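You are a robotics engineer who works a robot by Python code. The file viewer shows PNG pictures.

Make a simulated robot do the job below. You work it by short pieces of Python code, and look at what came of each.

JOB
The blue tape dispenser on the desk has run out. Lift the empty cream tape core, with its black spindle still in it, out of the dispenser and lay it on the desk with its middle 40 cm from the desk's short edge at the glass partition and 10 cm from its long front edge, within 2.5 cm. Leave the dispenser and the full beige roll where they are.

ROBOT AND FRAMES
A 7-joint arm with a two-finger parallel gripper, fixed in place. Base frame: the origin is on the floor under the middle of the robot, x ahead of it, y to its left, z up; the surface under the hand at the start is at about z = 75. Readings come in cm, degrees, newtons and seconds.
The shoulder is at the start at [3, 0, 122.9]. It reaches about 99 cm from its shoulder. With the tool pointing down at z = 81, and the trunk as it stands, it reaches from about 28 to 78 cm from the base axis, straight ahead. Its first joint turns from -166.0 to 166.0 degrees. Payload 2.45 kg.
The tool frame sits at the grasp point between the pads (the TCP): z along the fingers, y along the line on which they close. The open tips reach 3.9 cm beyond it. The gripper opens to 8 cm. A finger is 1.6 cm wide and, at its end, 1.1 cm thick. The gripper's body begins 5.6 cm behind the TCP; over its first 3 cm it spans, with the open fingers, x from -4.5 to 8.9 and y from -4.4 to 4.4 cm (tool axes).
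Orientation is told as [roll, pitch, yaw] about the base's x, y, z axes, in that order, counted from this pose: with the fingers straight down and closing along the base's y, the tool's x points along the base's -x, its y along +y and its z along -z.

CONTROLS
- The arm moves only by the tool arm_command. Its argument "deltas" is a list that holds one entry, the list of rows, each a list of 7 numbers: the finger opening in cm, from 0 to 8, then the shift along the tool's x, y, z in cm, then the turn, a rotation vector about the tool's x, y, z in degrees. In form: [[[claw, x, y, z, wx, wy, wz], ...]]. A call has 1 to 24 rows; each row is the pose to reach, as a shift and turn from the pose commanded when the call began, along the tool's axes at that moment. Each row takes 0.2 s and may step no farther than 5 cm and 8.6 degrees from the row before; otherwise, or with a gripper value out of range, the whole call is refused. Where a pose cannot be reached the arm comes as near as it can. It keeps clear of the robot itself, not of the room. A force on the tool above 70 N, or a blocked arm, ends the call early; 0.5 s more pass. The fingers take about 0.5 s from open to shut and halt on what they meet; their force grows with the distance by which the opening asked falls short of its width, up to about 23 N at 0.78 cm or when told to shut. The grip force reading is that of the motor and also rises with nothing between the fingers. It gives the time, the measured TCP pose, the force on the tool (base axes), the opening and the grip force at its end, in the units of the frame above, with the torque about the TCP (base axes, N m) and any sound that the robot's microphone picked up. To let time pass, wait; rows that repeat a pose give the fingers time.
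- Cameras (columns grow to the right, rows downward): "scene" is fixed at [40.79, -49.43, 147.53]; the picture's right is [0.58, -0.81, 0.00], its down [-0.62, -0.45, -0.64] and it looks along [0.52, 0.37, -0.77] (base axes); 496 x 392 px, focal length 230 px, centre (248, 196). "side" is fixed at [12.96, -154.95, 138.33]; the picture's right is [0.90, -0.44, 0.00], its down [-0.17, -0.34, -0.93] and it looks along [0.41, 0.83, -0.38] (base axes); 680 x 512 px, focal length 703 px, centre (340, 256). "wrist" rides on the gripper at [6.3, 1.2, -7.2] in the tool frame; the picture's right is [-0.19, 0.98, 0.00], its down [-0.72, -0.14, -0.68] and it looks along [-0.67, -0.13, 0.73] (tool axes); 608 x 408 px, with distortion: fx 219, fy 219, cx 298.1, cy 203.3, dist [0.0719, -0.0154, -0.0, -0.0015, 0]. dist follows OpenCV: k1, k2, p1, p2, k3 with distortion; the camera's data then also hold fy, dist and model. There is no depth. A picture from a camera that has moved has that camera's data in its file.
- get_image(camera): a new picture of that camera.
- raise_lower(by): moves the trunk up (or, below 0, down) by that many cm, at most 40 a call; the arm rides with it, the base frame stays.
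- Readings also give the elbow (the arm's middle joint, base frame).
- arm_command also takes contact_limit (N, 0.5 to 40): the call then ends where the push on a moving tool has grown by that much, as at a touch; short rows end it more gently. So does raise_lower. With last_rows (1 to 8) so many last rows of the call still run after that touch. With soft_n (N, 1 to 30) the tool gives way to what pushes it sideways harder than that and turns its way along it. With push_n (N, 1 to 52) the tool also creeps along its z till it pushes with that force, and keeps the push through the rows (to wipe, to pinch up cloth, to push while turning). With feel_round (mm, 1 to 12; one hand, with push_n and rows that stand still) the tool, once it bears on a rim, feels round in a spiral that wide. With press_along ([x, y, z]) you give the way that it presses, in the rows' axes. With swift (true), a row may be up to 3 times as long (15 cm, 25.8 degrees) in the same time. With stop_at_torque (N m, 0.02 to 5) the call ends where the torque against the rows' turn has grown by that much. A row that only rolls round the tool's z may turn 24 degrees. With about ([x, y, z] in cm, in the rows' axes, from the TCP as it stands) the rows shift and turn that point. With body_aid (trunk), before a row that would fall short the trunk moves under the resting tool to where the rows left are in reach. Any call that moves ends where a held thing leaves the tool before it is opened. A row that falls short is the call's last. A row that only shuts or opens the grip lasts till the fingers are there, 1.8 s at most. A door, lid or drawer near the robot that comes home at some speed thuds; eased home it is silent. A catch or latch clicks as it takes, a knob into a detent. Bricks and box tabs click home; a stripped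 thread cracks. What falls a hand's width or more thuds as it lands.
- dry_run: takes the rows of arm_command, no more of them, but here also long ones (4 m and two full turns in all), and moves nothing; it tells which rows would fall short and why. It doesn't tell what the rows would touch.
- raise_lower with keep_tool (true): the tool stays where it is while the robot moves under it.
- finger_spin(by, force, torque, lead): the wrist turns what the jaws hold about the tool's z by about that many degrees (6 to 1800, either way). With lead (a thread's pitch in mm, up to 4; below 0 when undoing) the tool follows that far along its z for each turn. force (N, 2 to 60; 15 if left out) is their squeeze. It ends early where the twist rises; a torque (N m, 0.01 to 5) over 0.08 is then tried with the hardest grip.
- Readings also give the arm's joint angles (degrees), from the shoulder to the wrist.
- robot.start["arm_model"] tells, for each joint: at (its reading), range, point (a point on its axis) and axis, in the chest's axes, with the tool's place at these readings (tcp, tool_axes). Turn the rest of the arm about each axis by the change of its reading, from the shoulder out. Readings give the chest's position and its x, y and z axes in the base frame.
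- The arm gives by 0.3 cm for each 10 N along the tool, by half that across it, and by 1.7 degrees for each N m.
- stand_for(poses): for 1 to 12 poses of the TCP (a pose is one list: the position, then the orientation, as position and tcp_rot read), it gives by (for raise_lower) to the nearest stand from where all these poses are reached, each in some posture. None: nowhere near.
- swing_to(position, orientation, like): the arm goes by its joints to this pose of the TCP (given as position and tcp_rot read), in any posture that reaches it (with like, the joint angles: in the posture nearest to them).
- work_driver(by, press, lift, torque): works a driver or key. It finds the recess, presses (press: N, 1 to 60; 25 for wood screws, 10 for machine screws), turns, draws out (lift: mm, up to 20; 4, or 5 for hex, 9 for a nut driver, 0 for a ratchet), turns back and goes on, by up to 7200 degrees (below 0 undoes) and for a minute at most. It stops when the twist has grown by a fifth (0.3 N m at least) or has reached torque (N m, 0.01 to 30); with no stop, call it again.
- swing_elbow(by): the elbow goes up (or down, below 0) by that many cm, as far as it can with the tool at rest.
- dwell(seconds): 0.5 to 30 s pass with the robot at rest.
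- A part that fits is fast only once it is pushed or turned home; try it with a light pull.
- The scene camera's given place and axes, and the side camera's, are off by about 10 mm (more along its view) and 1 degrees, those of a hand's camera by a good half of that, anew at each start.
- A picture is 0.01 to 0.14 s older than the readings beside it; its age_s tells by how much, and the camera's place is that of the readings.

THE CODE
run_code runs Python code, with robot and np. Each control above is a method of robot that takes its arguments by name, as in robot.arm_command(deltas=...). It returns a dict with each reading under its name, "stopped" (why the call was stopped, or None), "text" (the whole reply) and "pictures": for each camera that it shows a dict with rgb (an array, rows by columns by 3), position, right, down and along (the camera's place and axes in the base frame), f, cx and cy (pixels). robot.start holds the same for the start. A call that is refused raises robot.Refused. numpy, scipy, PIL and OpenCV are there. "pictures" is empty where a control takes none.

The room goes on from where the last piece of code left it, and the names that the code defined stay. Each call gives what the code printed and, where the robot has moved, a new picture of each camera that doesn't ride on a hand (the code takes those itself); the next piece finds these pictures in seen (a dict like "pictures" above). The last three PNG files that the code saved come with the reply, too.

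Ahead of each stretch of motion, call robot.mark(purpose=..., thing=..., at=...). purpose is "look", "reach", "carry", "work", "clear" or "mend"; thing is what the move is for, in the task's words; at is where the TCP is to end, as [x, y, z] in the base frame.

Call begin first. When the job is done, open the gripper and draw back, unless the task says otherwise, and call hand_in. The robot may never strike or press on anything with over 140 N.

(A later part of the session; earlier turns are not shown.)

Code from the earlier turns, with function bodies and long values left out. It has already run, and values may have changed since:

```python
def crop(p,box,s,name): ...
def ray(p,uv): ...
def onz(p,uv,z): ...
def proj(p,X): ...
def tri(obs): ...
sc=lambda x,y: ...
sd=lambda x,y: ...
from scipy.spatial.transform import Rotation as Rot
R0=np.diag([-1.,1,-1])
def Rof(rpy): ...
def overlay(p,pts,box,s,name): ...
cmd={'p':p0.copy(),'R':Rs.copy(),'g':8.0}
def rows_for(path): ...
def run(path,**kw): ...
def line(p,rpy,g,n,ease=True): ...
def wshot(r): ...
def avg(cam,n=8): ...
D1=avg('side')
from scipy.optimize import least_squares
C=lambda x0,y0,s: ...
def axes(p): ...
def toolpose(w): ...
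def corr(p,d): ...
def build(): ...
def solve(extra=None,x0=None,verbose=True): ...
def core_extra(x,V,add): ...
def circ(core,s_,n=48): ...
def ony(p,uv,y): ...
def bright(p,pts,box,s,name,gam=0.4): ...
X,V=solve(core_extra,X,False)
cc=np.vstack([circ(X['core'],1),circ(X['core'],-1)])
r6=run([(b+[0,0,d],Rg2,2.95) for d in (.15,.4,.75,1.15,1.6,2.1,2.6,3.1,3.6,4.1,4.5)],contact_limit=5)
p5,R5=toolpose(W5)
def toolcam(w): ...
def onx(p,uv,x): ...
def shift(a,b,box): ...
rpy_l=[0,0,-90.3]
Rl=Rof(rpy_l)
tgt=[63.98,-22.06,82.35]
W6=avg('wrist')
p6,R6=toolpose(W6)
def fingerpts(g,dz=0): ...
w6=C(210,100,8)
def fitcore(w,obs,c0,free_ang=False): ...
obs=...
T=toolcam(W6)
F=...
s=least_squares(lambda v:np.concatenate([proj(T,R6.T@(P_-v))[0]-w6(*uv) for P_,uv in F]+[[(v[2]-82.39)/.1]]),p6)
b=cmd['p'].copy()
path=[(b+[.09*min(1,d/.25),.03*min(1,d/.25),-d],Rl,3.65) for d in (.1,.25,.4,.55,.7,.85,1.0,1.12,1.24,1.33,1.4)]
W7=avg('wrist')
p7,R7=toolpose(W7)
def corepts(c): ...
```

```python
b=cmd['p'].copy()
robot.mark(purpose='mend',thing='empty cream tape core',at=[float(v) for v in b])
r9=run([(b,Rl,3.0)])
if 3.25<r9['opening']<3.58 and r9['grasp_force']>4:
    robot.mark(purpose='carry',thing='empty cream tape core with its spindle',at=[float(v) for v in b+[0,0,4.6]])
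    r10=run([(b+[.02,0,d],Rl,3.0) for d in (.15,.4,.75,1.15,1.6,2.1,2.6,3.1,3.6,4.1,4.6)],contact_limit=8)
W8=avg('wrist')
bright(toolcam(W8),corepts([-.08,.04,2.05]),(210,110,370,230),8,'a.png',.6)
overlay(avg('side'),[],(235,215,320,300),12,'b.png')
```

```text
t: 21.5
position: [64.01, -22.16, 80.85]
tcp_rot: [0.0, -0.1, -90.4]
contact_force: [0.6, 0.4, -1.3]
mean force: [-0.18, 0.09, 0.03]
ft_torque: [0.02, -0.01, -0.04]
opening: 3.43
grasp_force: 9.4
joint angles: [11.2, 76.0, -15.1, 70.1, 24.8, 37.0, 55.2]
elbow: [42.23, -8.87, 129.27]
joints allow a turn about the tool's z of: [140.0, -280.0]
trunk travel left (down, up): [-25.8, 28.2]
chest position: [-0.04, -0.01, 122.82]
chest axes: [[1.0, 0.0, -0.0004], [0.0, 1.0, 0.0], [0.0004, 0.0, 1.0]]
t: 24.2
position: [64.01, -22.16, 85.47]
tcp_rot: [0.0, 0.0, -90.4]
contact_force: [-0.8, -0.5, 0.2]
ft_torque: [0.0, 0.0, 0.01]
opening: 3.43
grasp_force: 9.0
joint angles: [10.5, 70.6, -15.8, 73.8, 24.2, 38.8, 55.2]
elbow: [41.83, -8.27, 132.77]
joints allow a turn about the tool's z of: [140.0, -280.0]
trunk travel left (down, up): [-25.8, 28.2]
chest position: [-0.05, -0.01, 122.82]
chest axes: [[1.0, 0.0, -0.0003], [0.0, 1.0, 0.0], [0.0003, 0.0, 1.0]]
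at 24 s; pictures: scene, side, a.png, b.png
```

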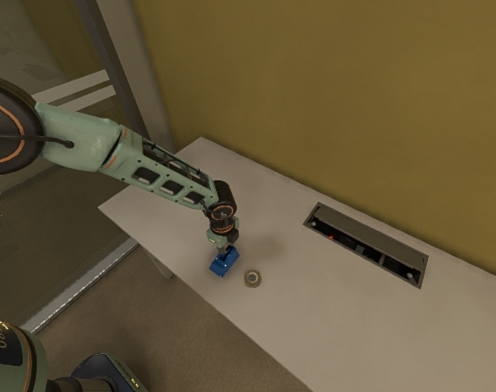

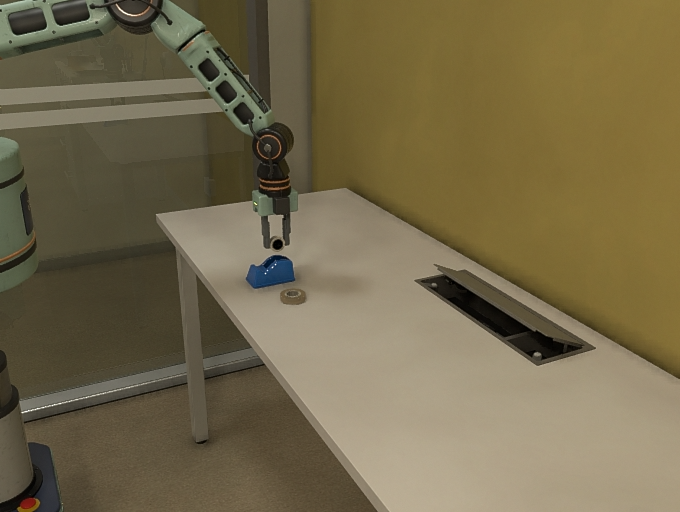

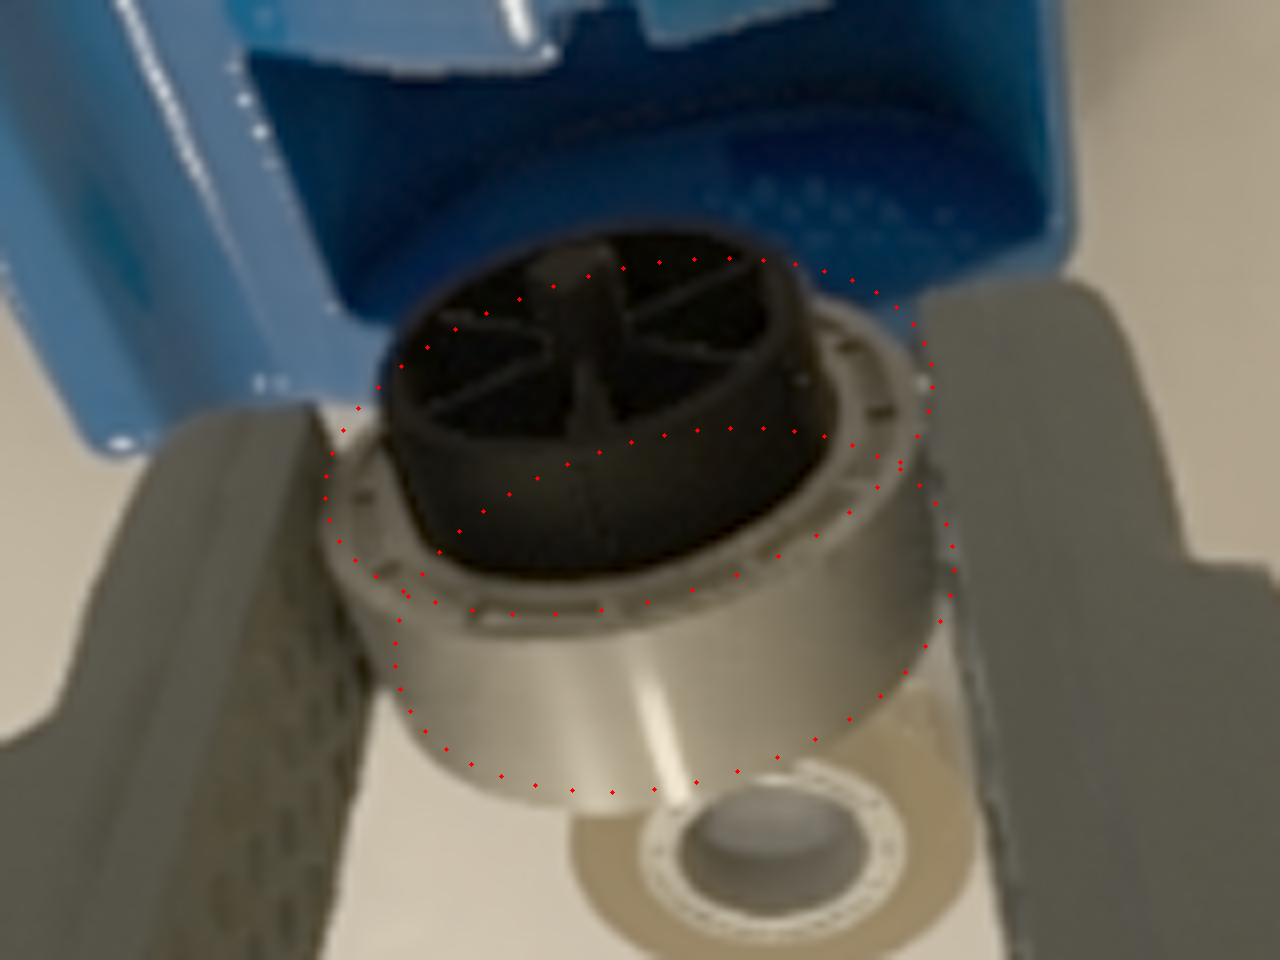

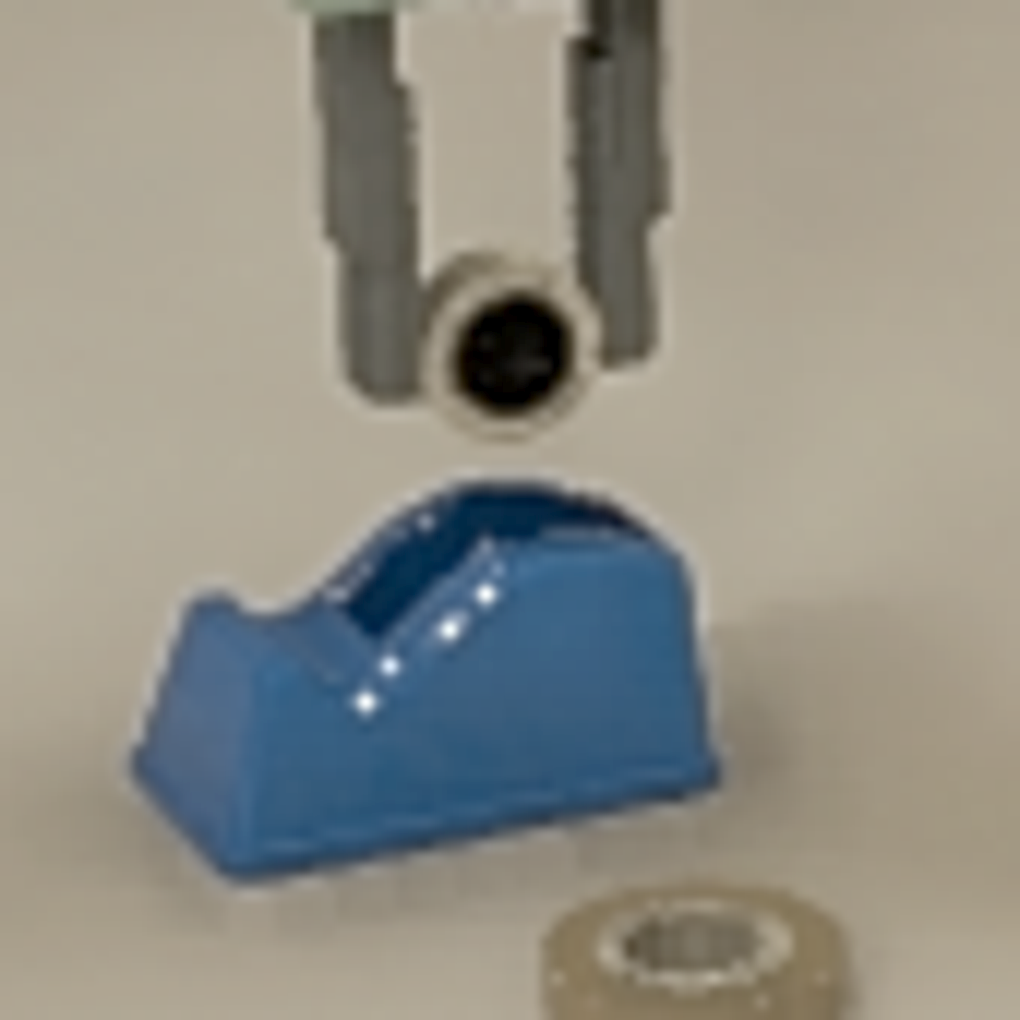

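```python
a=cmd['p'].copy(); e=np.array([60.0,-4.85,79.5])
c1=a+[-1,9,1.0]; c2=e+[0,0,6.0]
path=[]
n=14
for i in range(1,n+1):
    t=i/n; s=t*t*(3-2*t)
    path.append(((1-s)**3*a+3*(1-s)**2*s*c1+3*(1-s)*s*s*c2+s**3*e,Rl,3.0))
dr=robot.dry_run(deltas=[rows_for(path+[(e-[0,0,1.3],Rl,3.0)])])['text']; print(dr)
if 'every row' in dr:
    robot.mark(purpose='carry',thing='empty cream tape core with its spindle',at=[60.0,-4.85,78.6])
    r11=run(path)
    if r11['stopped'] is None:
        r12=run([(e-[0,0,d],Rl,3.0) for d in (.2,.38,.52,.62,.7,.78,.86,.94,1.02,1.1,1.18,1.26)],contact_limit=2.5)
W9=avg('wrist')
bright(toolcam(W9),corepts([-.12,0,1.93]),(210,110,370,230),8,'a.png',.6)
overlay(avg('side'),[],(195,190,310,300),9,'b.png')
```

```text
every row is in reach
t: 27.4
position: [59.95, -5.01, 79.39]
tcp_rot: [-0.1, -0.1, -90.5]
contact_force: [0.0, -0.3, -0.1]
ft_torque: [-0.03, -0.03, 0.01]
opening: 3.43
grasp_force: 8.7
joint angles: [-3.9, 71.0, -12.2, 87.8, 29.0, 24.4, 63.4]
elbow: [42.41, 1.6, 132.56]
joints allow a turn about the tool's z of: [130.0, -300.0]
trunk travel left (down, up): [-25.8, 28.2]
chest position: [-0.04, -0.0, 122.82]
chest axes: [[1.0, 0.0, -0.0004], [0.0, 1.0, 0.0], [0.0004, 0.0, 1.0]]
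t: 30.0
position: [60.07, -4.82, 78.58]
tcp_rot: [-0.1, -0.1, -90.5]
contact_force: [-0.6, 0.0, 1.7]
ft_torque: [0.05, 0.0, -0.01]
opening: 3.43
grasp_force: 9.2
joint angles: [-3.7, 72.1, -12.1, 86.8, 29.0, 24.2, 63.4]
elbow: [42.9, 1.87, 131.8]
joints allow a turn about the tool's z of: [130.0, -300.0]
trunk travel left (down, up): [-25.8, 28.2]
chest position: [-0.06, -0.0, 122.82]
chest axes: [[1.0, 0.0, -0.0002], [0.0, 1.0, 0.0], [0.0002, 0.0, 1.0]]
stopped in row 11: the force on the tool changed by as much as was asked; the commanded pose now lies on the row's line, as far along as the tool got
at 30 s; pictures: scene, side, a.png, b.png
```

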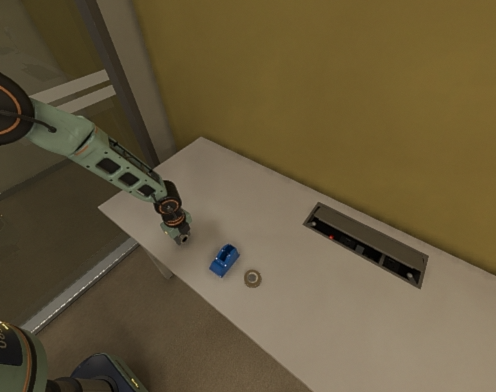

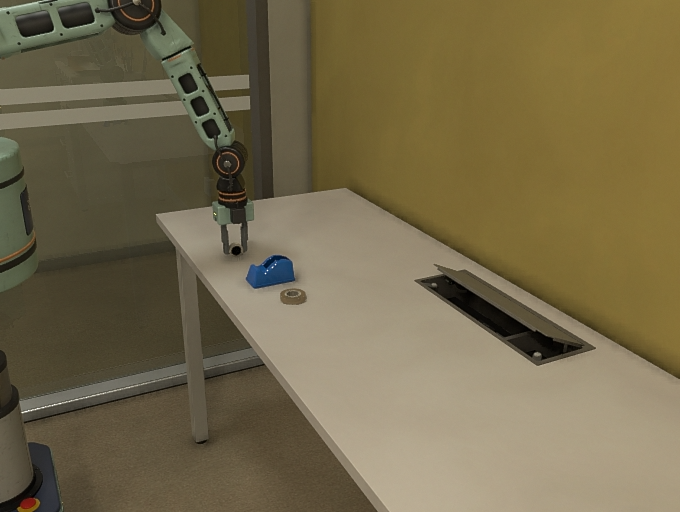

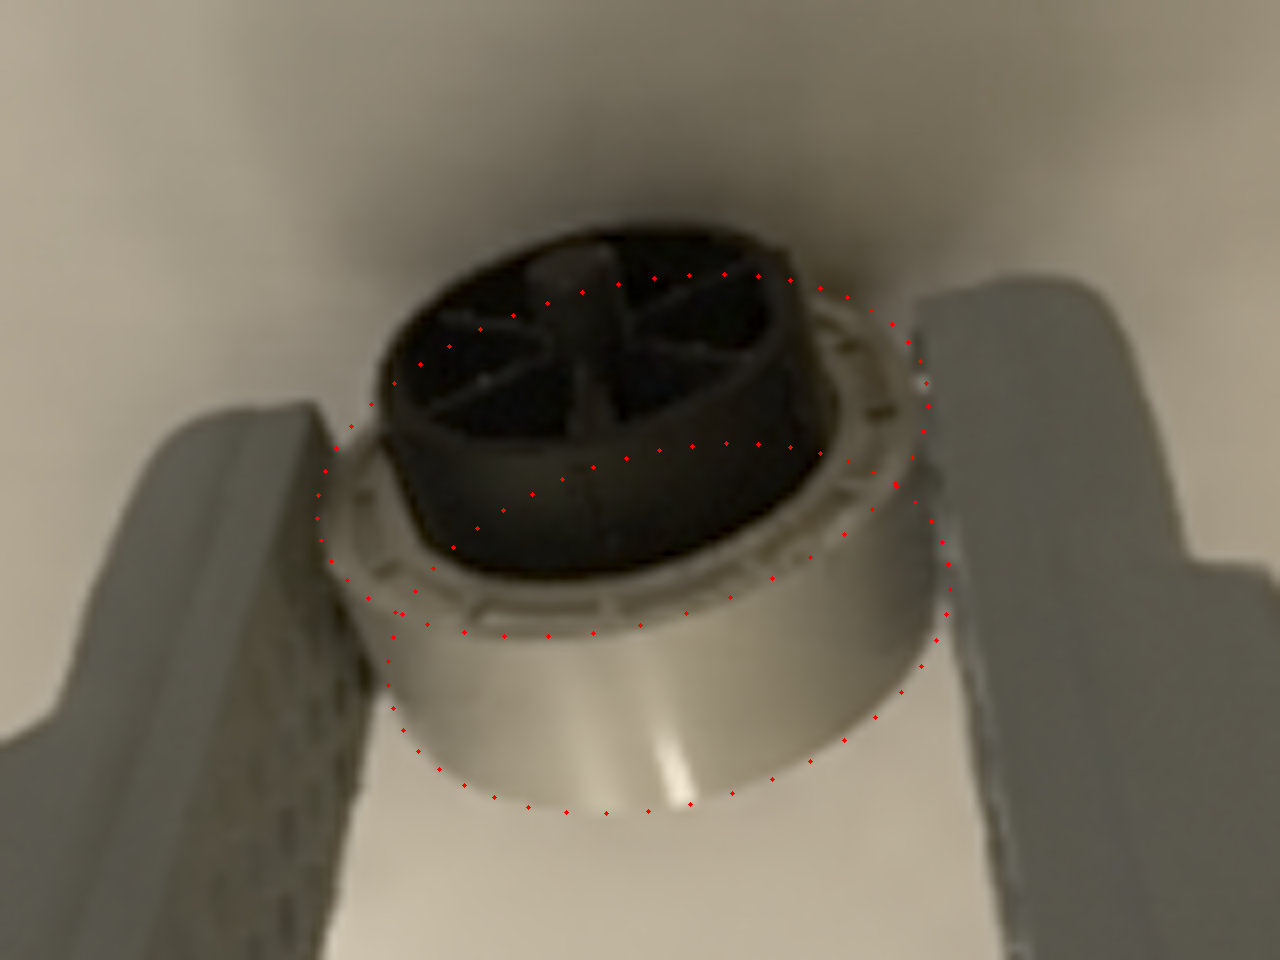

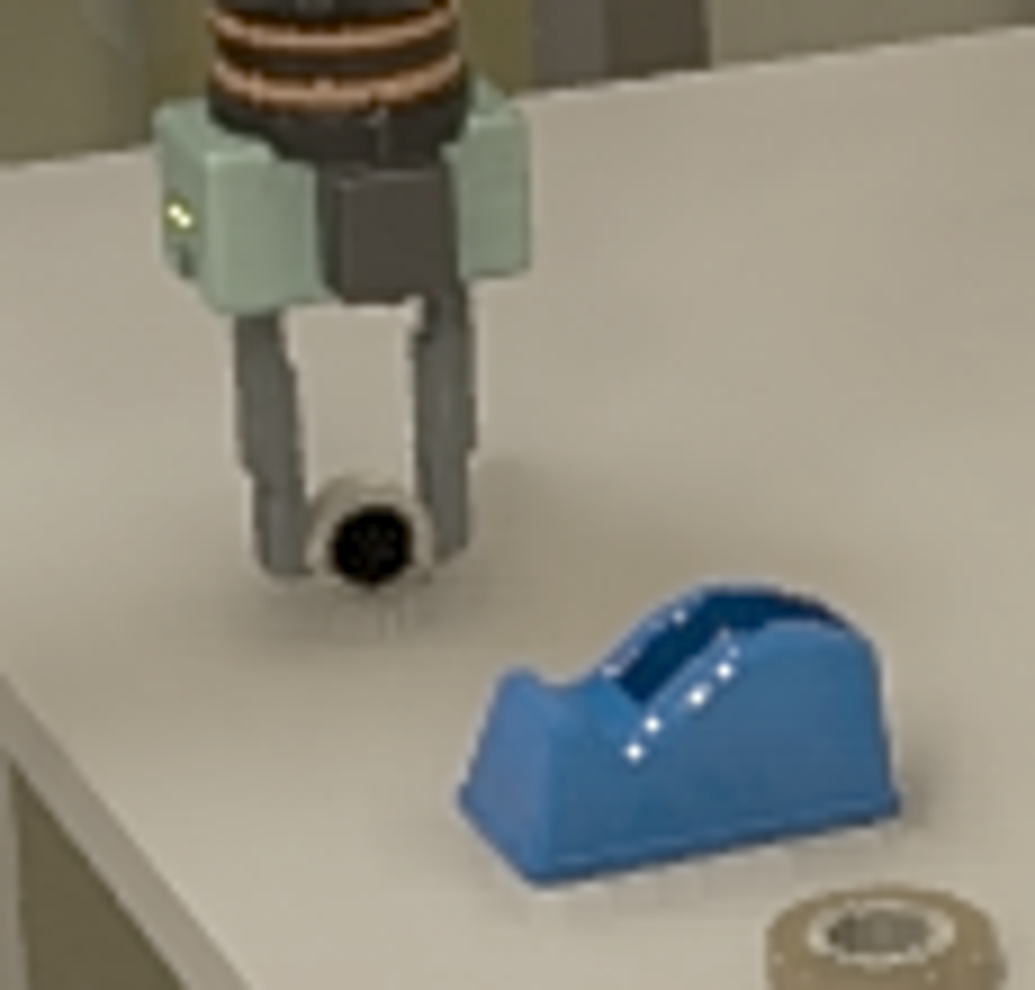

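```python
cmd['R']=Rl; b=cmd['p'].copy()
robot.mark(purpose='clear',thing='empty cream tape core',at=[float(v) for v in b])
r13=run([(b,Rl,g) for g in (3.35,3.7,4.2,5.0)])
Wa=avg('wrist',3)
print(robot.dwell(seconds=1.0)['text'])
Wb=avg('wrist',3)
print('core shift px',shift(Wa,Wb,(250,130,328,215)))
bright(toolcam(Wb),corepts([-.12,0,1.93]),(190,100,390,230),6,'a.png',.6)
```

```text
t: 31.2
position: [60.12, -4.83, 78.41]
tcp_rot: [-0.2, -0.1, -90.5]
contact_force: [0.1, -0.3, -0.5]
mean force: [-0.18, -0.09, 0.6]
ft_torque: [0.0, -0.01, 0.01]
opening: 4.99
grasp_force: 0.0
joint angles: [-3.7, 72.1, -12.1, 87.0, 29.1, 24.1, 63.4]
elbow: [42.87, 1.74, 131.55]
joints allow a turn about the tool's z of: [130.0, -300.0]
trunk travel left (down, up): [-25.8, 28.2]
chest position: [-0.04, -0.0, 122.82]
chest axes: [[1.0, 0.0, -0.0004], [0.0, 1.0, 0.0], [0.0004, 0.0, 1.0]]
t: 32.3
position: [60.13, -4.83, 78.42]
tcp_rot: [-0.2, -0.1, -90.5]
contact_force: [-0.4, 0.4, 0.7]
mean force: [-0.01, -0.12, -0.12]
ft_torque: [0.0, 0.03, -0.01]
opening: 4.99
grasp_force: 0.0
joint angles: [-3.7, 72.1, -12.1, 87.0, 29.1, 24.1, 63.4]
elbow: [42.87, 1.74, 131.55]
trunk travel left (down, up): [-25.8, 28.2]
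chest position: [-0.05, -0.01, 122.82]
chest axes: [[1.0, 0.0, -0.0004], [0.0, 1.0, 0.0], [0.0004, 0.0, 1.0]]
core shift px [-2.12  0.21]
at 32 s; pictures: scene, side, a.png
```

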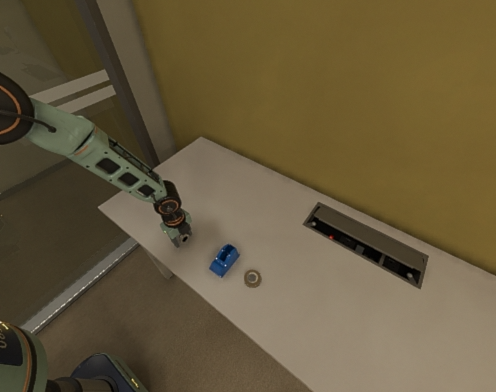

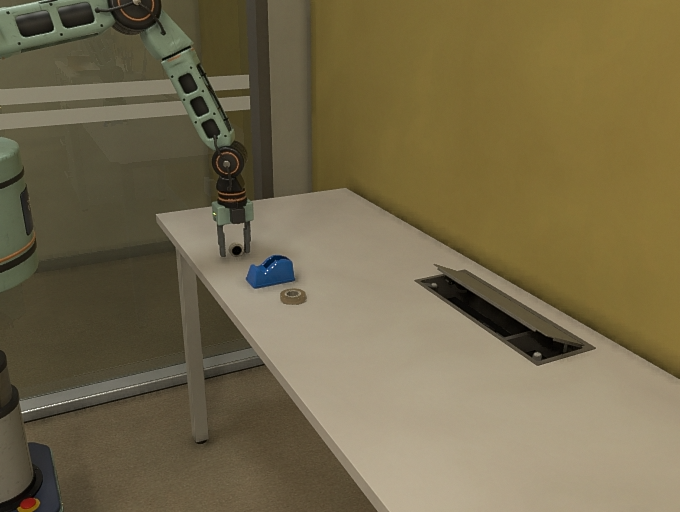

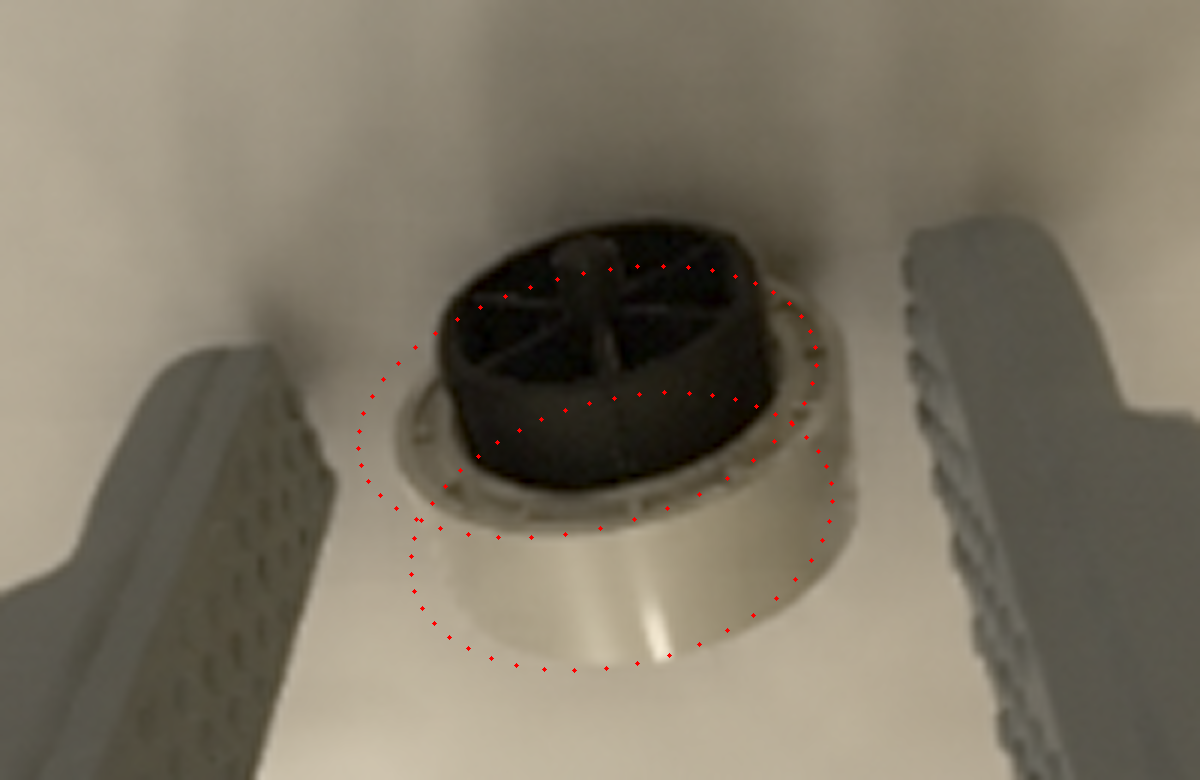

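```python
for i in range(4):
    Wc=avg('wrist',1); print(shift(Wb,Wc,(255,130,335,215)))
    if i<3: print(robot.dwell(seconds=0.6)['t'])
```

```text
[ 0.01 -0.01]
32.9
[-0.   -0.03]
33.5
[-0.   -0.01]
34.1
[ 0.01 -0.03]
at 34 s; pictures: scene, side
```

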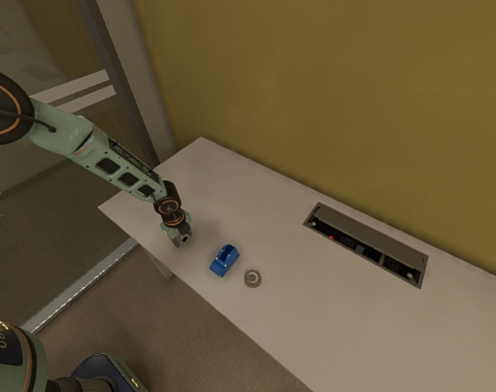

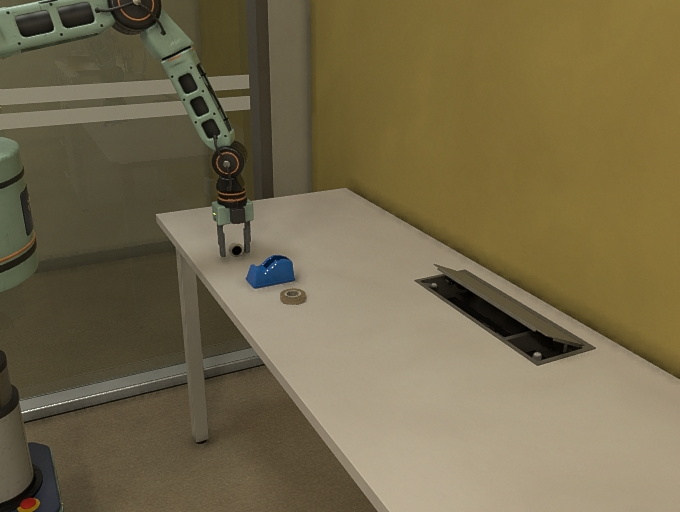

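```python
b=cmd['p'].copy(); e=b+[0,0,15]
robot.mark(purpose='clear',thing='empty cream tape core',at=[float(v) for v in e])
path=[(p,R,float(np.clip(5+(p[2]-b[2]-1)*.4,5,8))) for p,R,g in line(e,rpy_l,8,10)]
r14=run(path)
Wf=corr(avg('wrist',4),X['cW']); Df=corr(avg('side',4),X['cD']); Sf=corr(avg('scene',4),X['cS'])
fin=np.array([60.35,-4.95,76.6,1.74,1.26,0]); cf=np.vstack([circ(fin,1,16),circ(fin,-1,16)])
overlay(Wf,[],(0,0,608,408),2,'a.png')
overlay(Df,cf,(205,220,315,315),10,'b.png')
u,v=proj(Wf,fin[:3])[0].astype(int); overlay(Wf,cf,(u-40,v-35,u+40,v+35),10,'c.png')
dx,dy,dz,an,L=X['desk']; an=np.radians(an); dd=fin[:2]-[dx,dy]
print('from front edge',dd@[np.cos(an),np.sin(an)],'from short edge',-dd@[-np.sin(an),np.cos(an)])
print('dispenser shift px',shift(D1,Df,(240,272,300,291)),'roll',shift(D1,Df,(277,287,310,309)))
```

```text
t: 36.7
position: [59.97, -4.89, 93.59]
tcp_rot: [-0.1, 0.0, -90.2]
contact_force: [-0.1, -0.6, -0.2]
ft_torque: [0.03, 0.05, 0.01]
opening: 7.99
grasp_force: 0.0
joint angles: [-7.5, 54.5, -17.2, 96.5, 26.3, 33.0, 65.2]
elbow: [38.11, 3.51, 143.37]
joints allow a turn about the tool's z of: [130.0, -300.0]
trunk travel left (down, up): [-25.8, 28.2]
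chest position: [-0.05, -0.0, 122.82]
chest axes: [[1.0, 0.0, -0.0004], [0.0, 1.0, -0.0001], [0.0004, 0.0001, 1.0]]
from front edge 10.42728987057269 from short edge 39.9987964605164
dispenser shift px [-0.57 -0.51] roll [0.22 0.41]
at 37 s; pictures: scene, side, a.png, b.png, c.png
```

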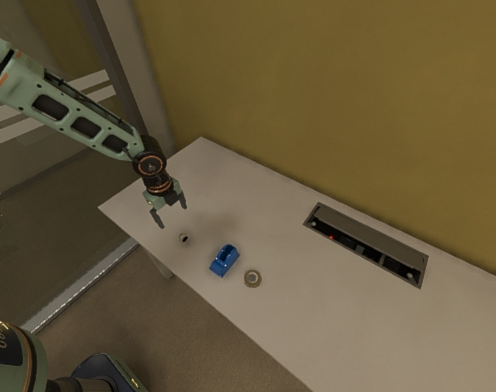

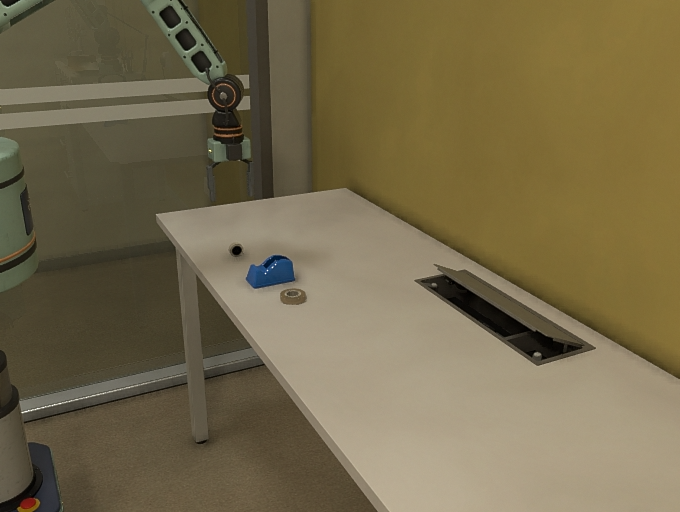

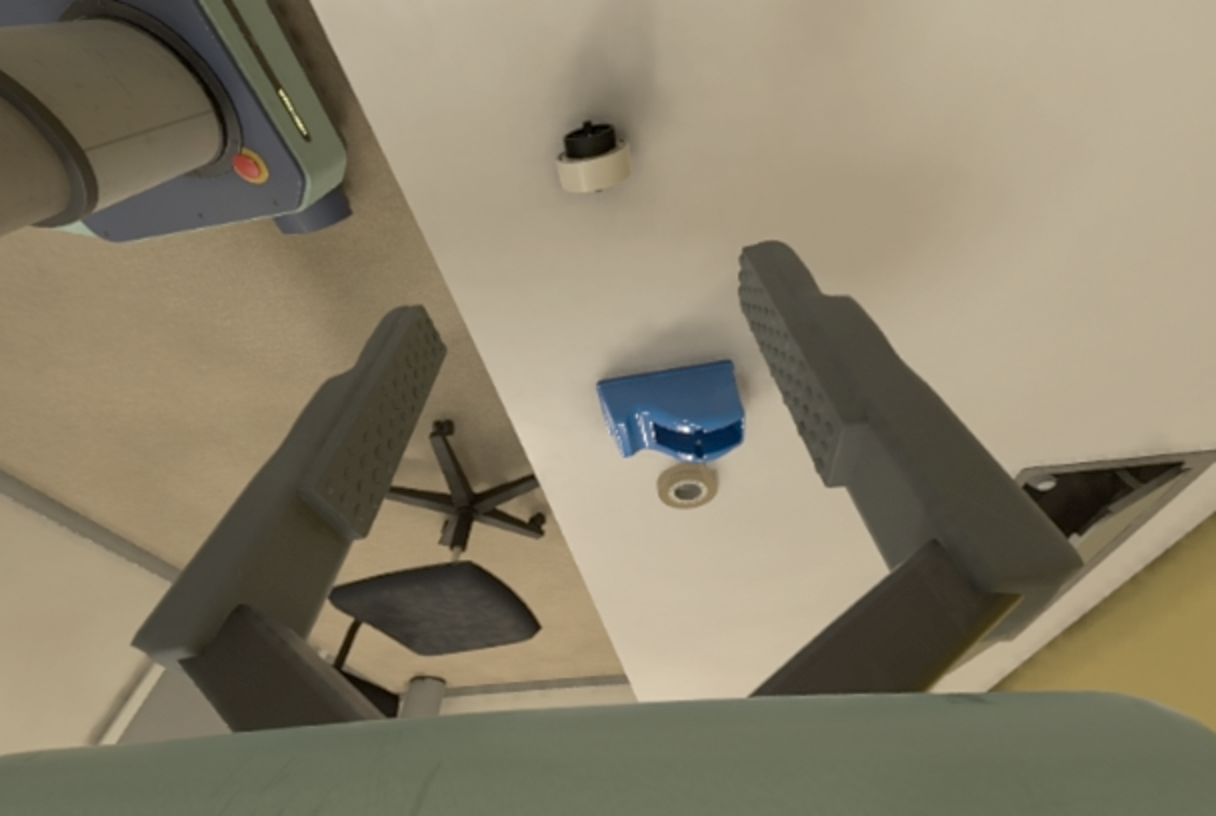

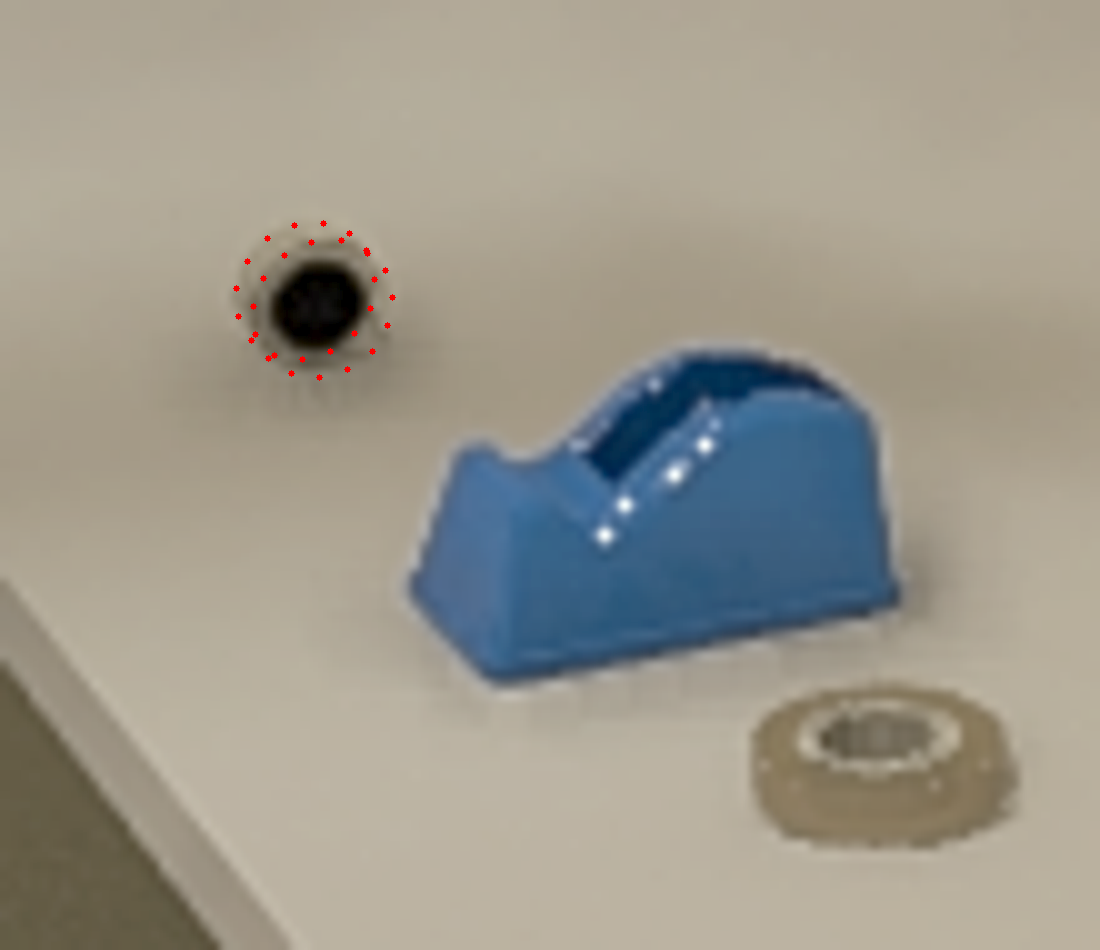

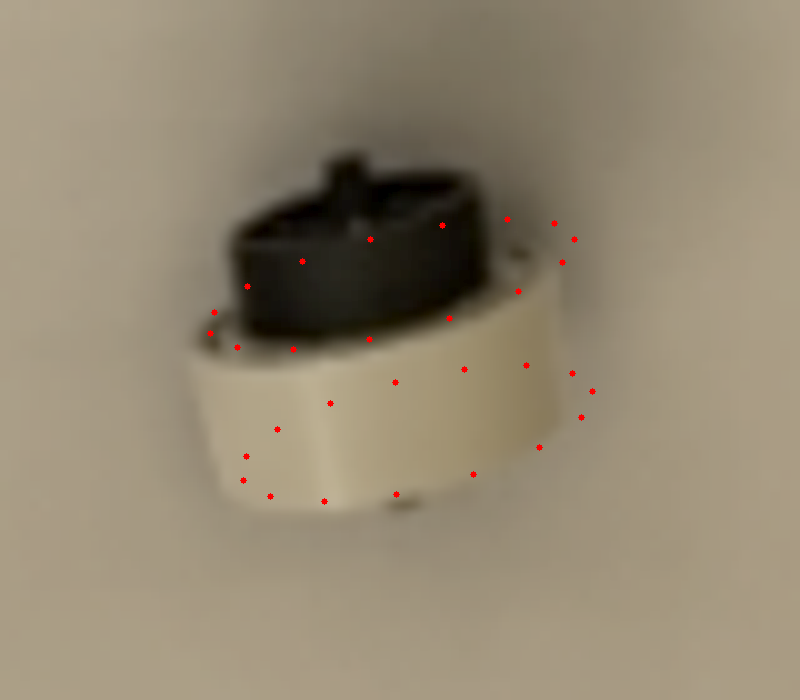

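Request:
hand_in()

```text
Handed in.
```

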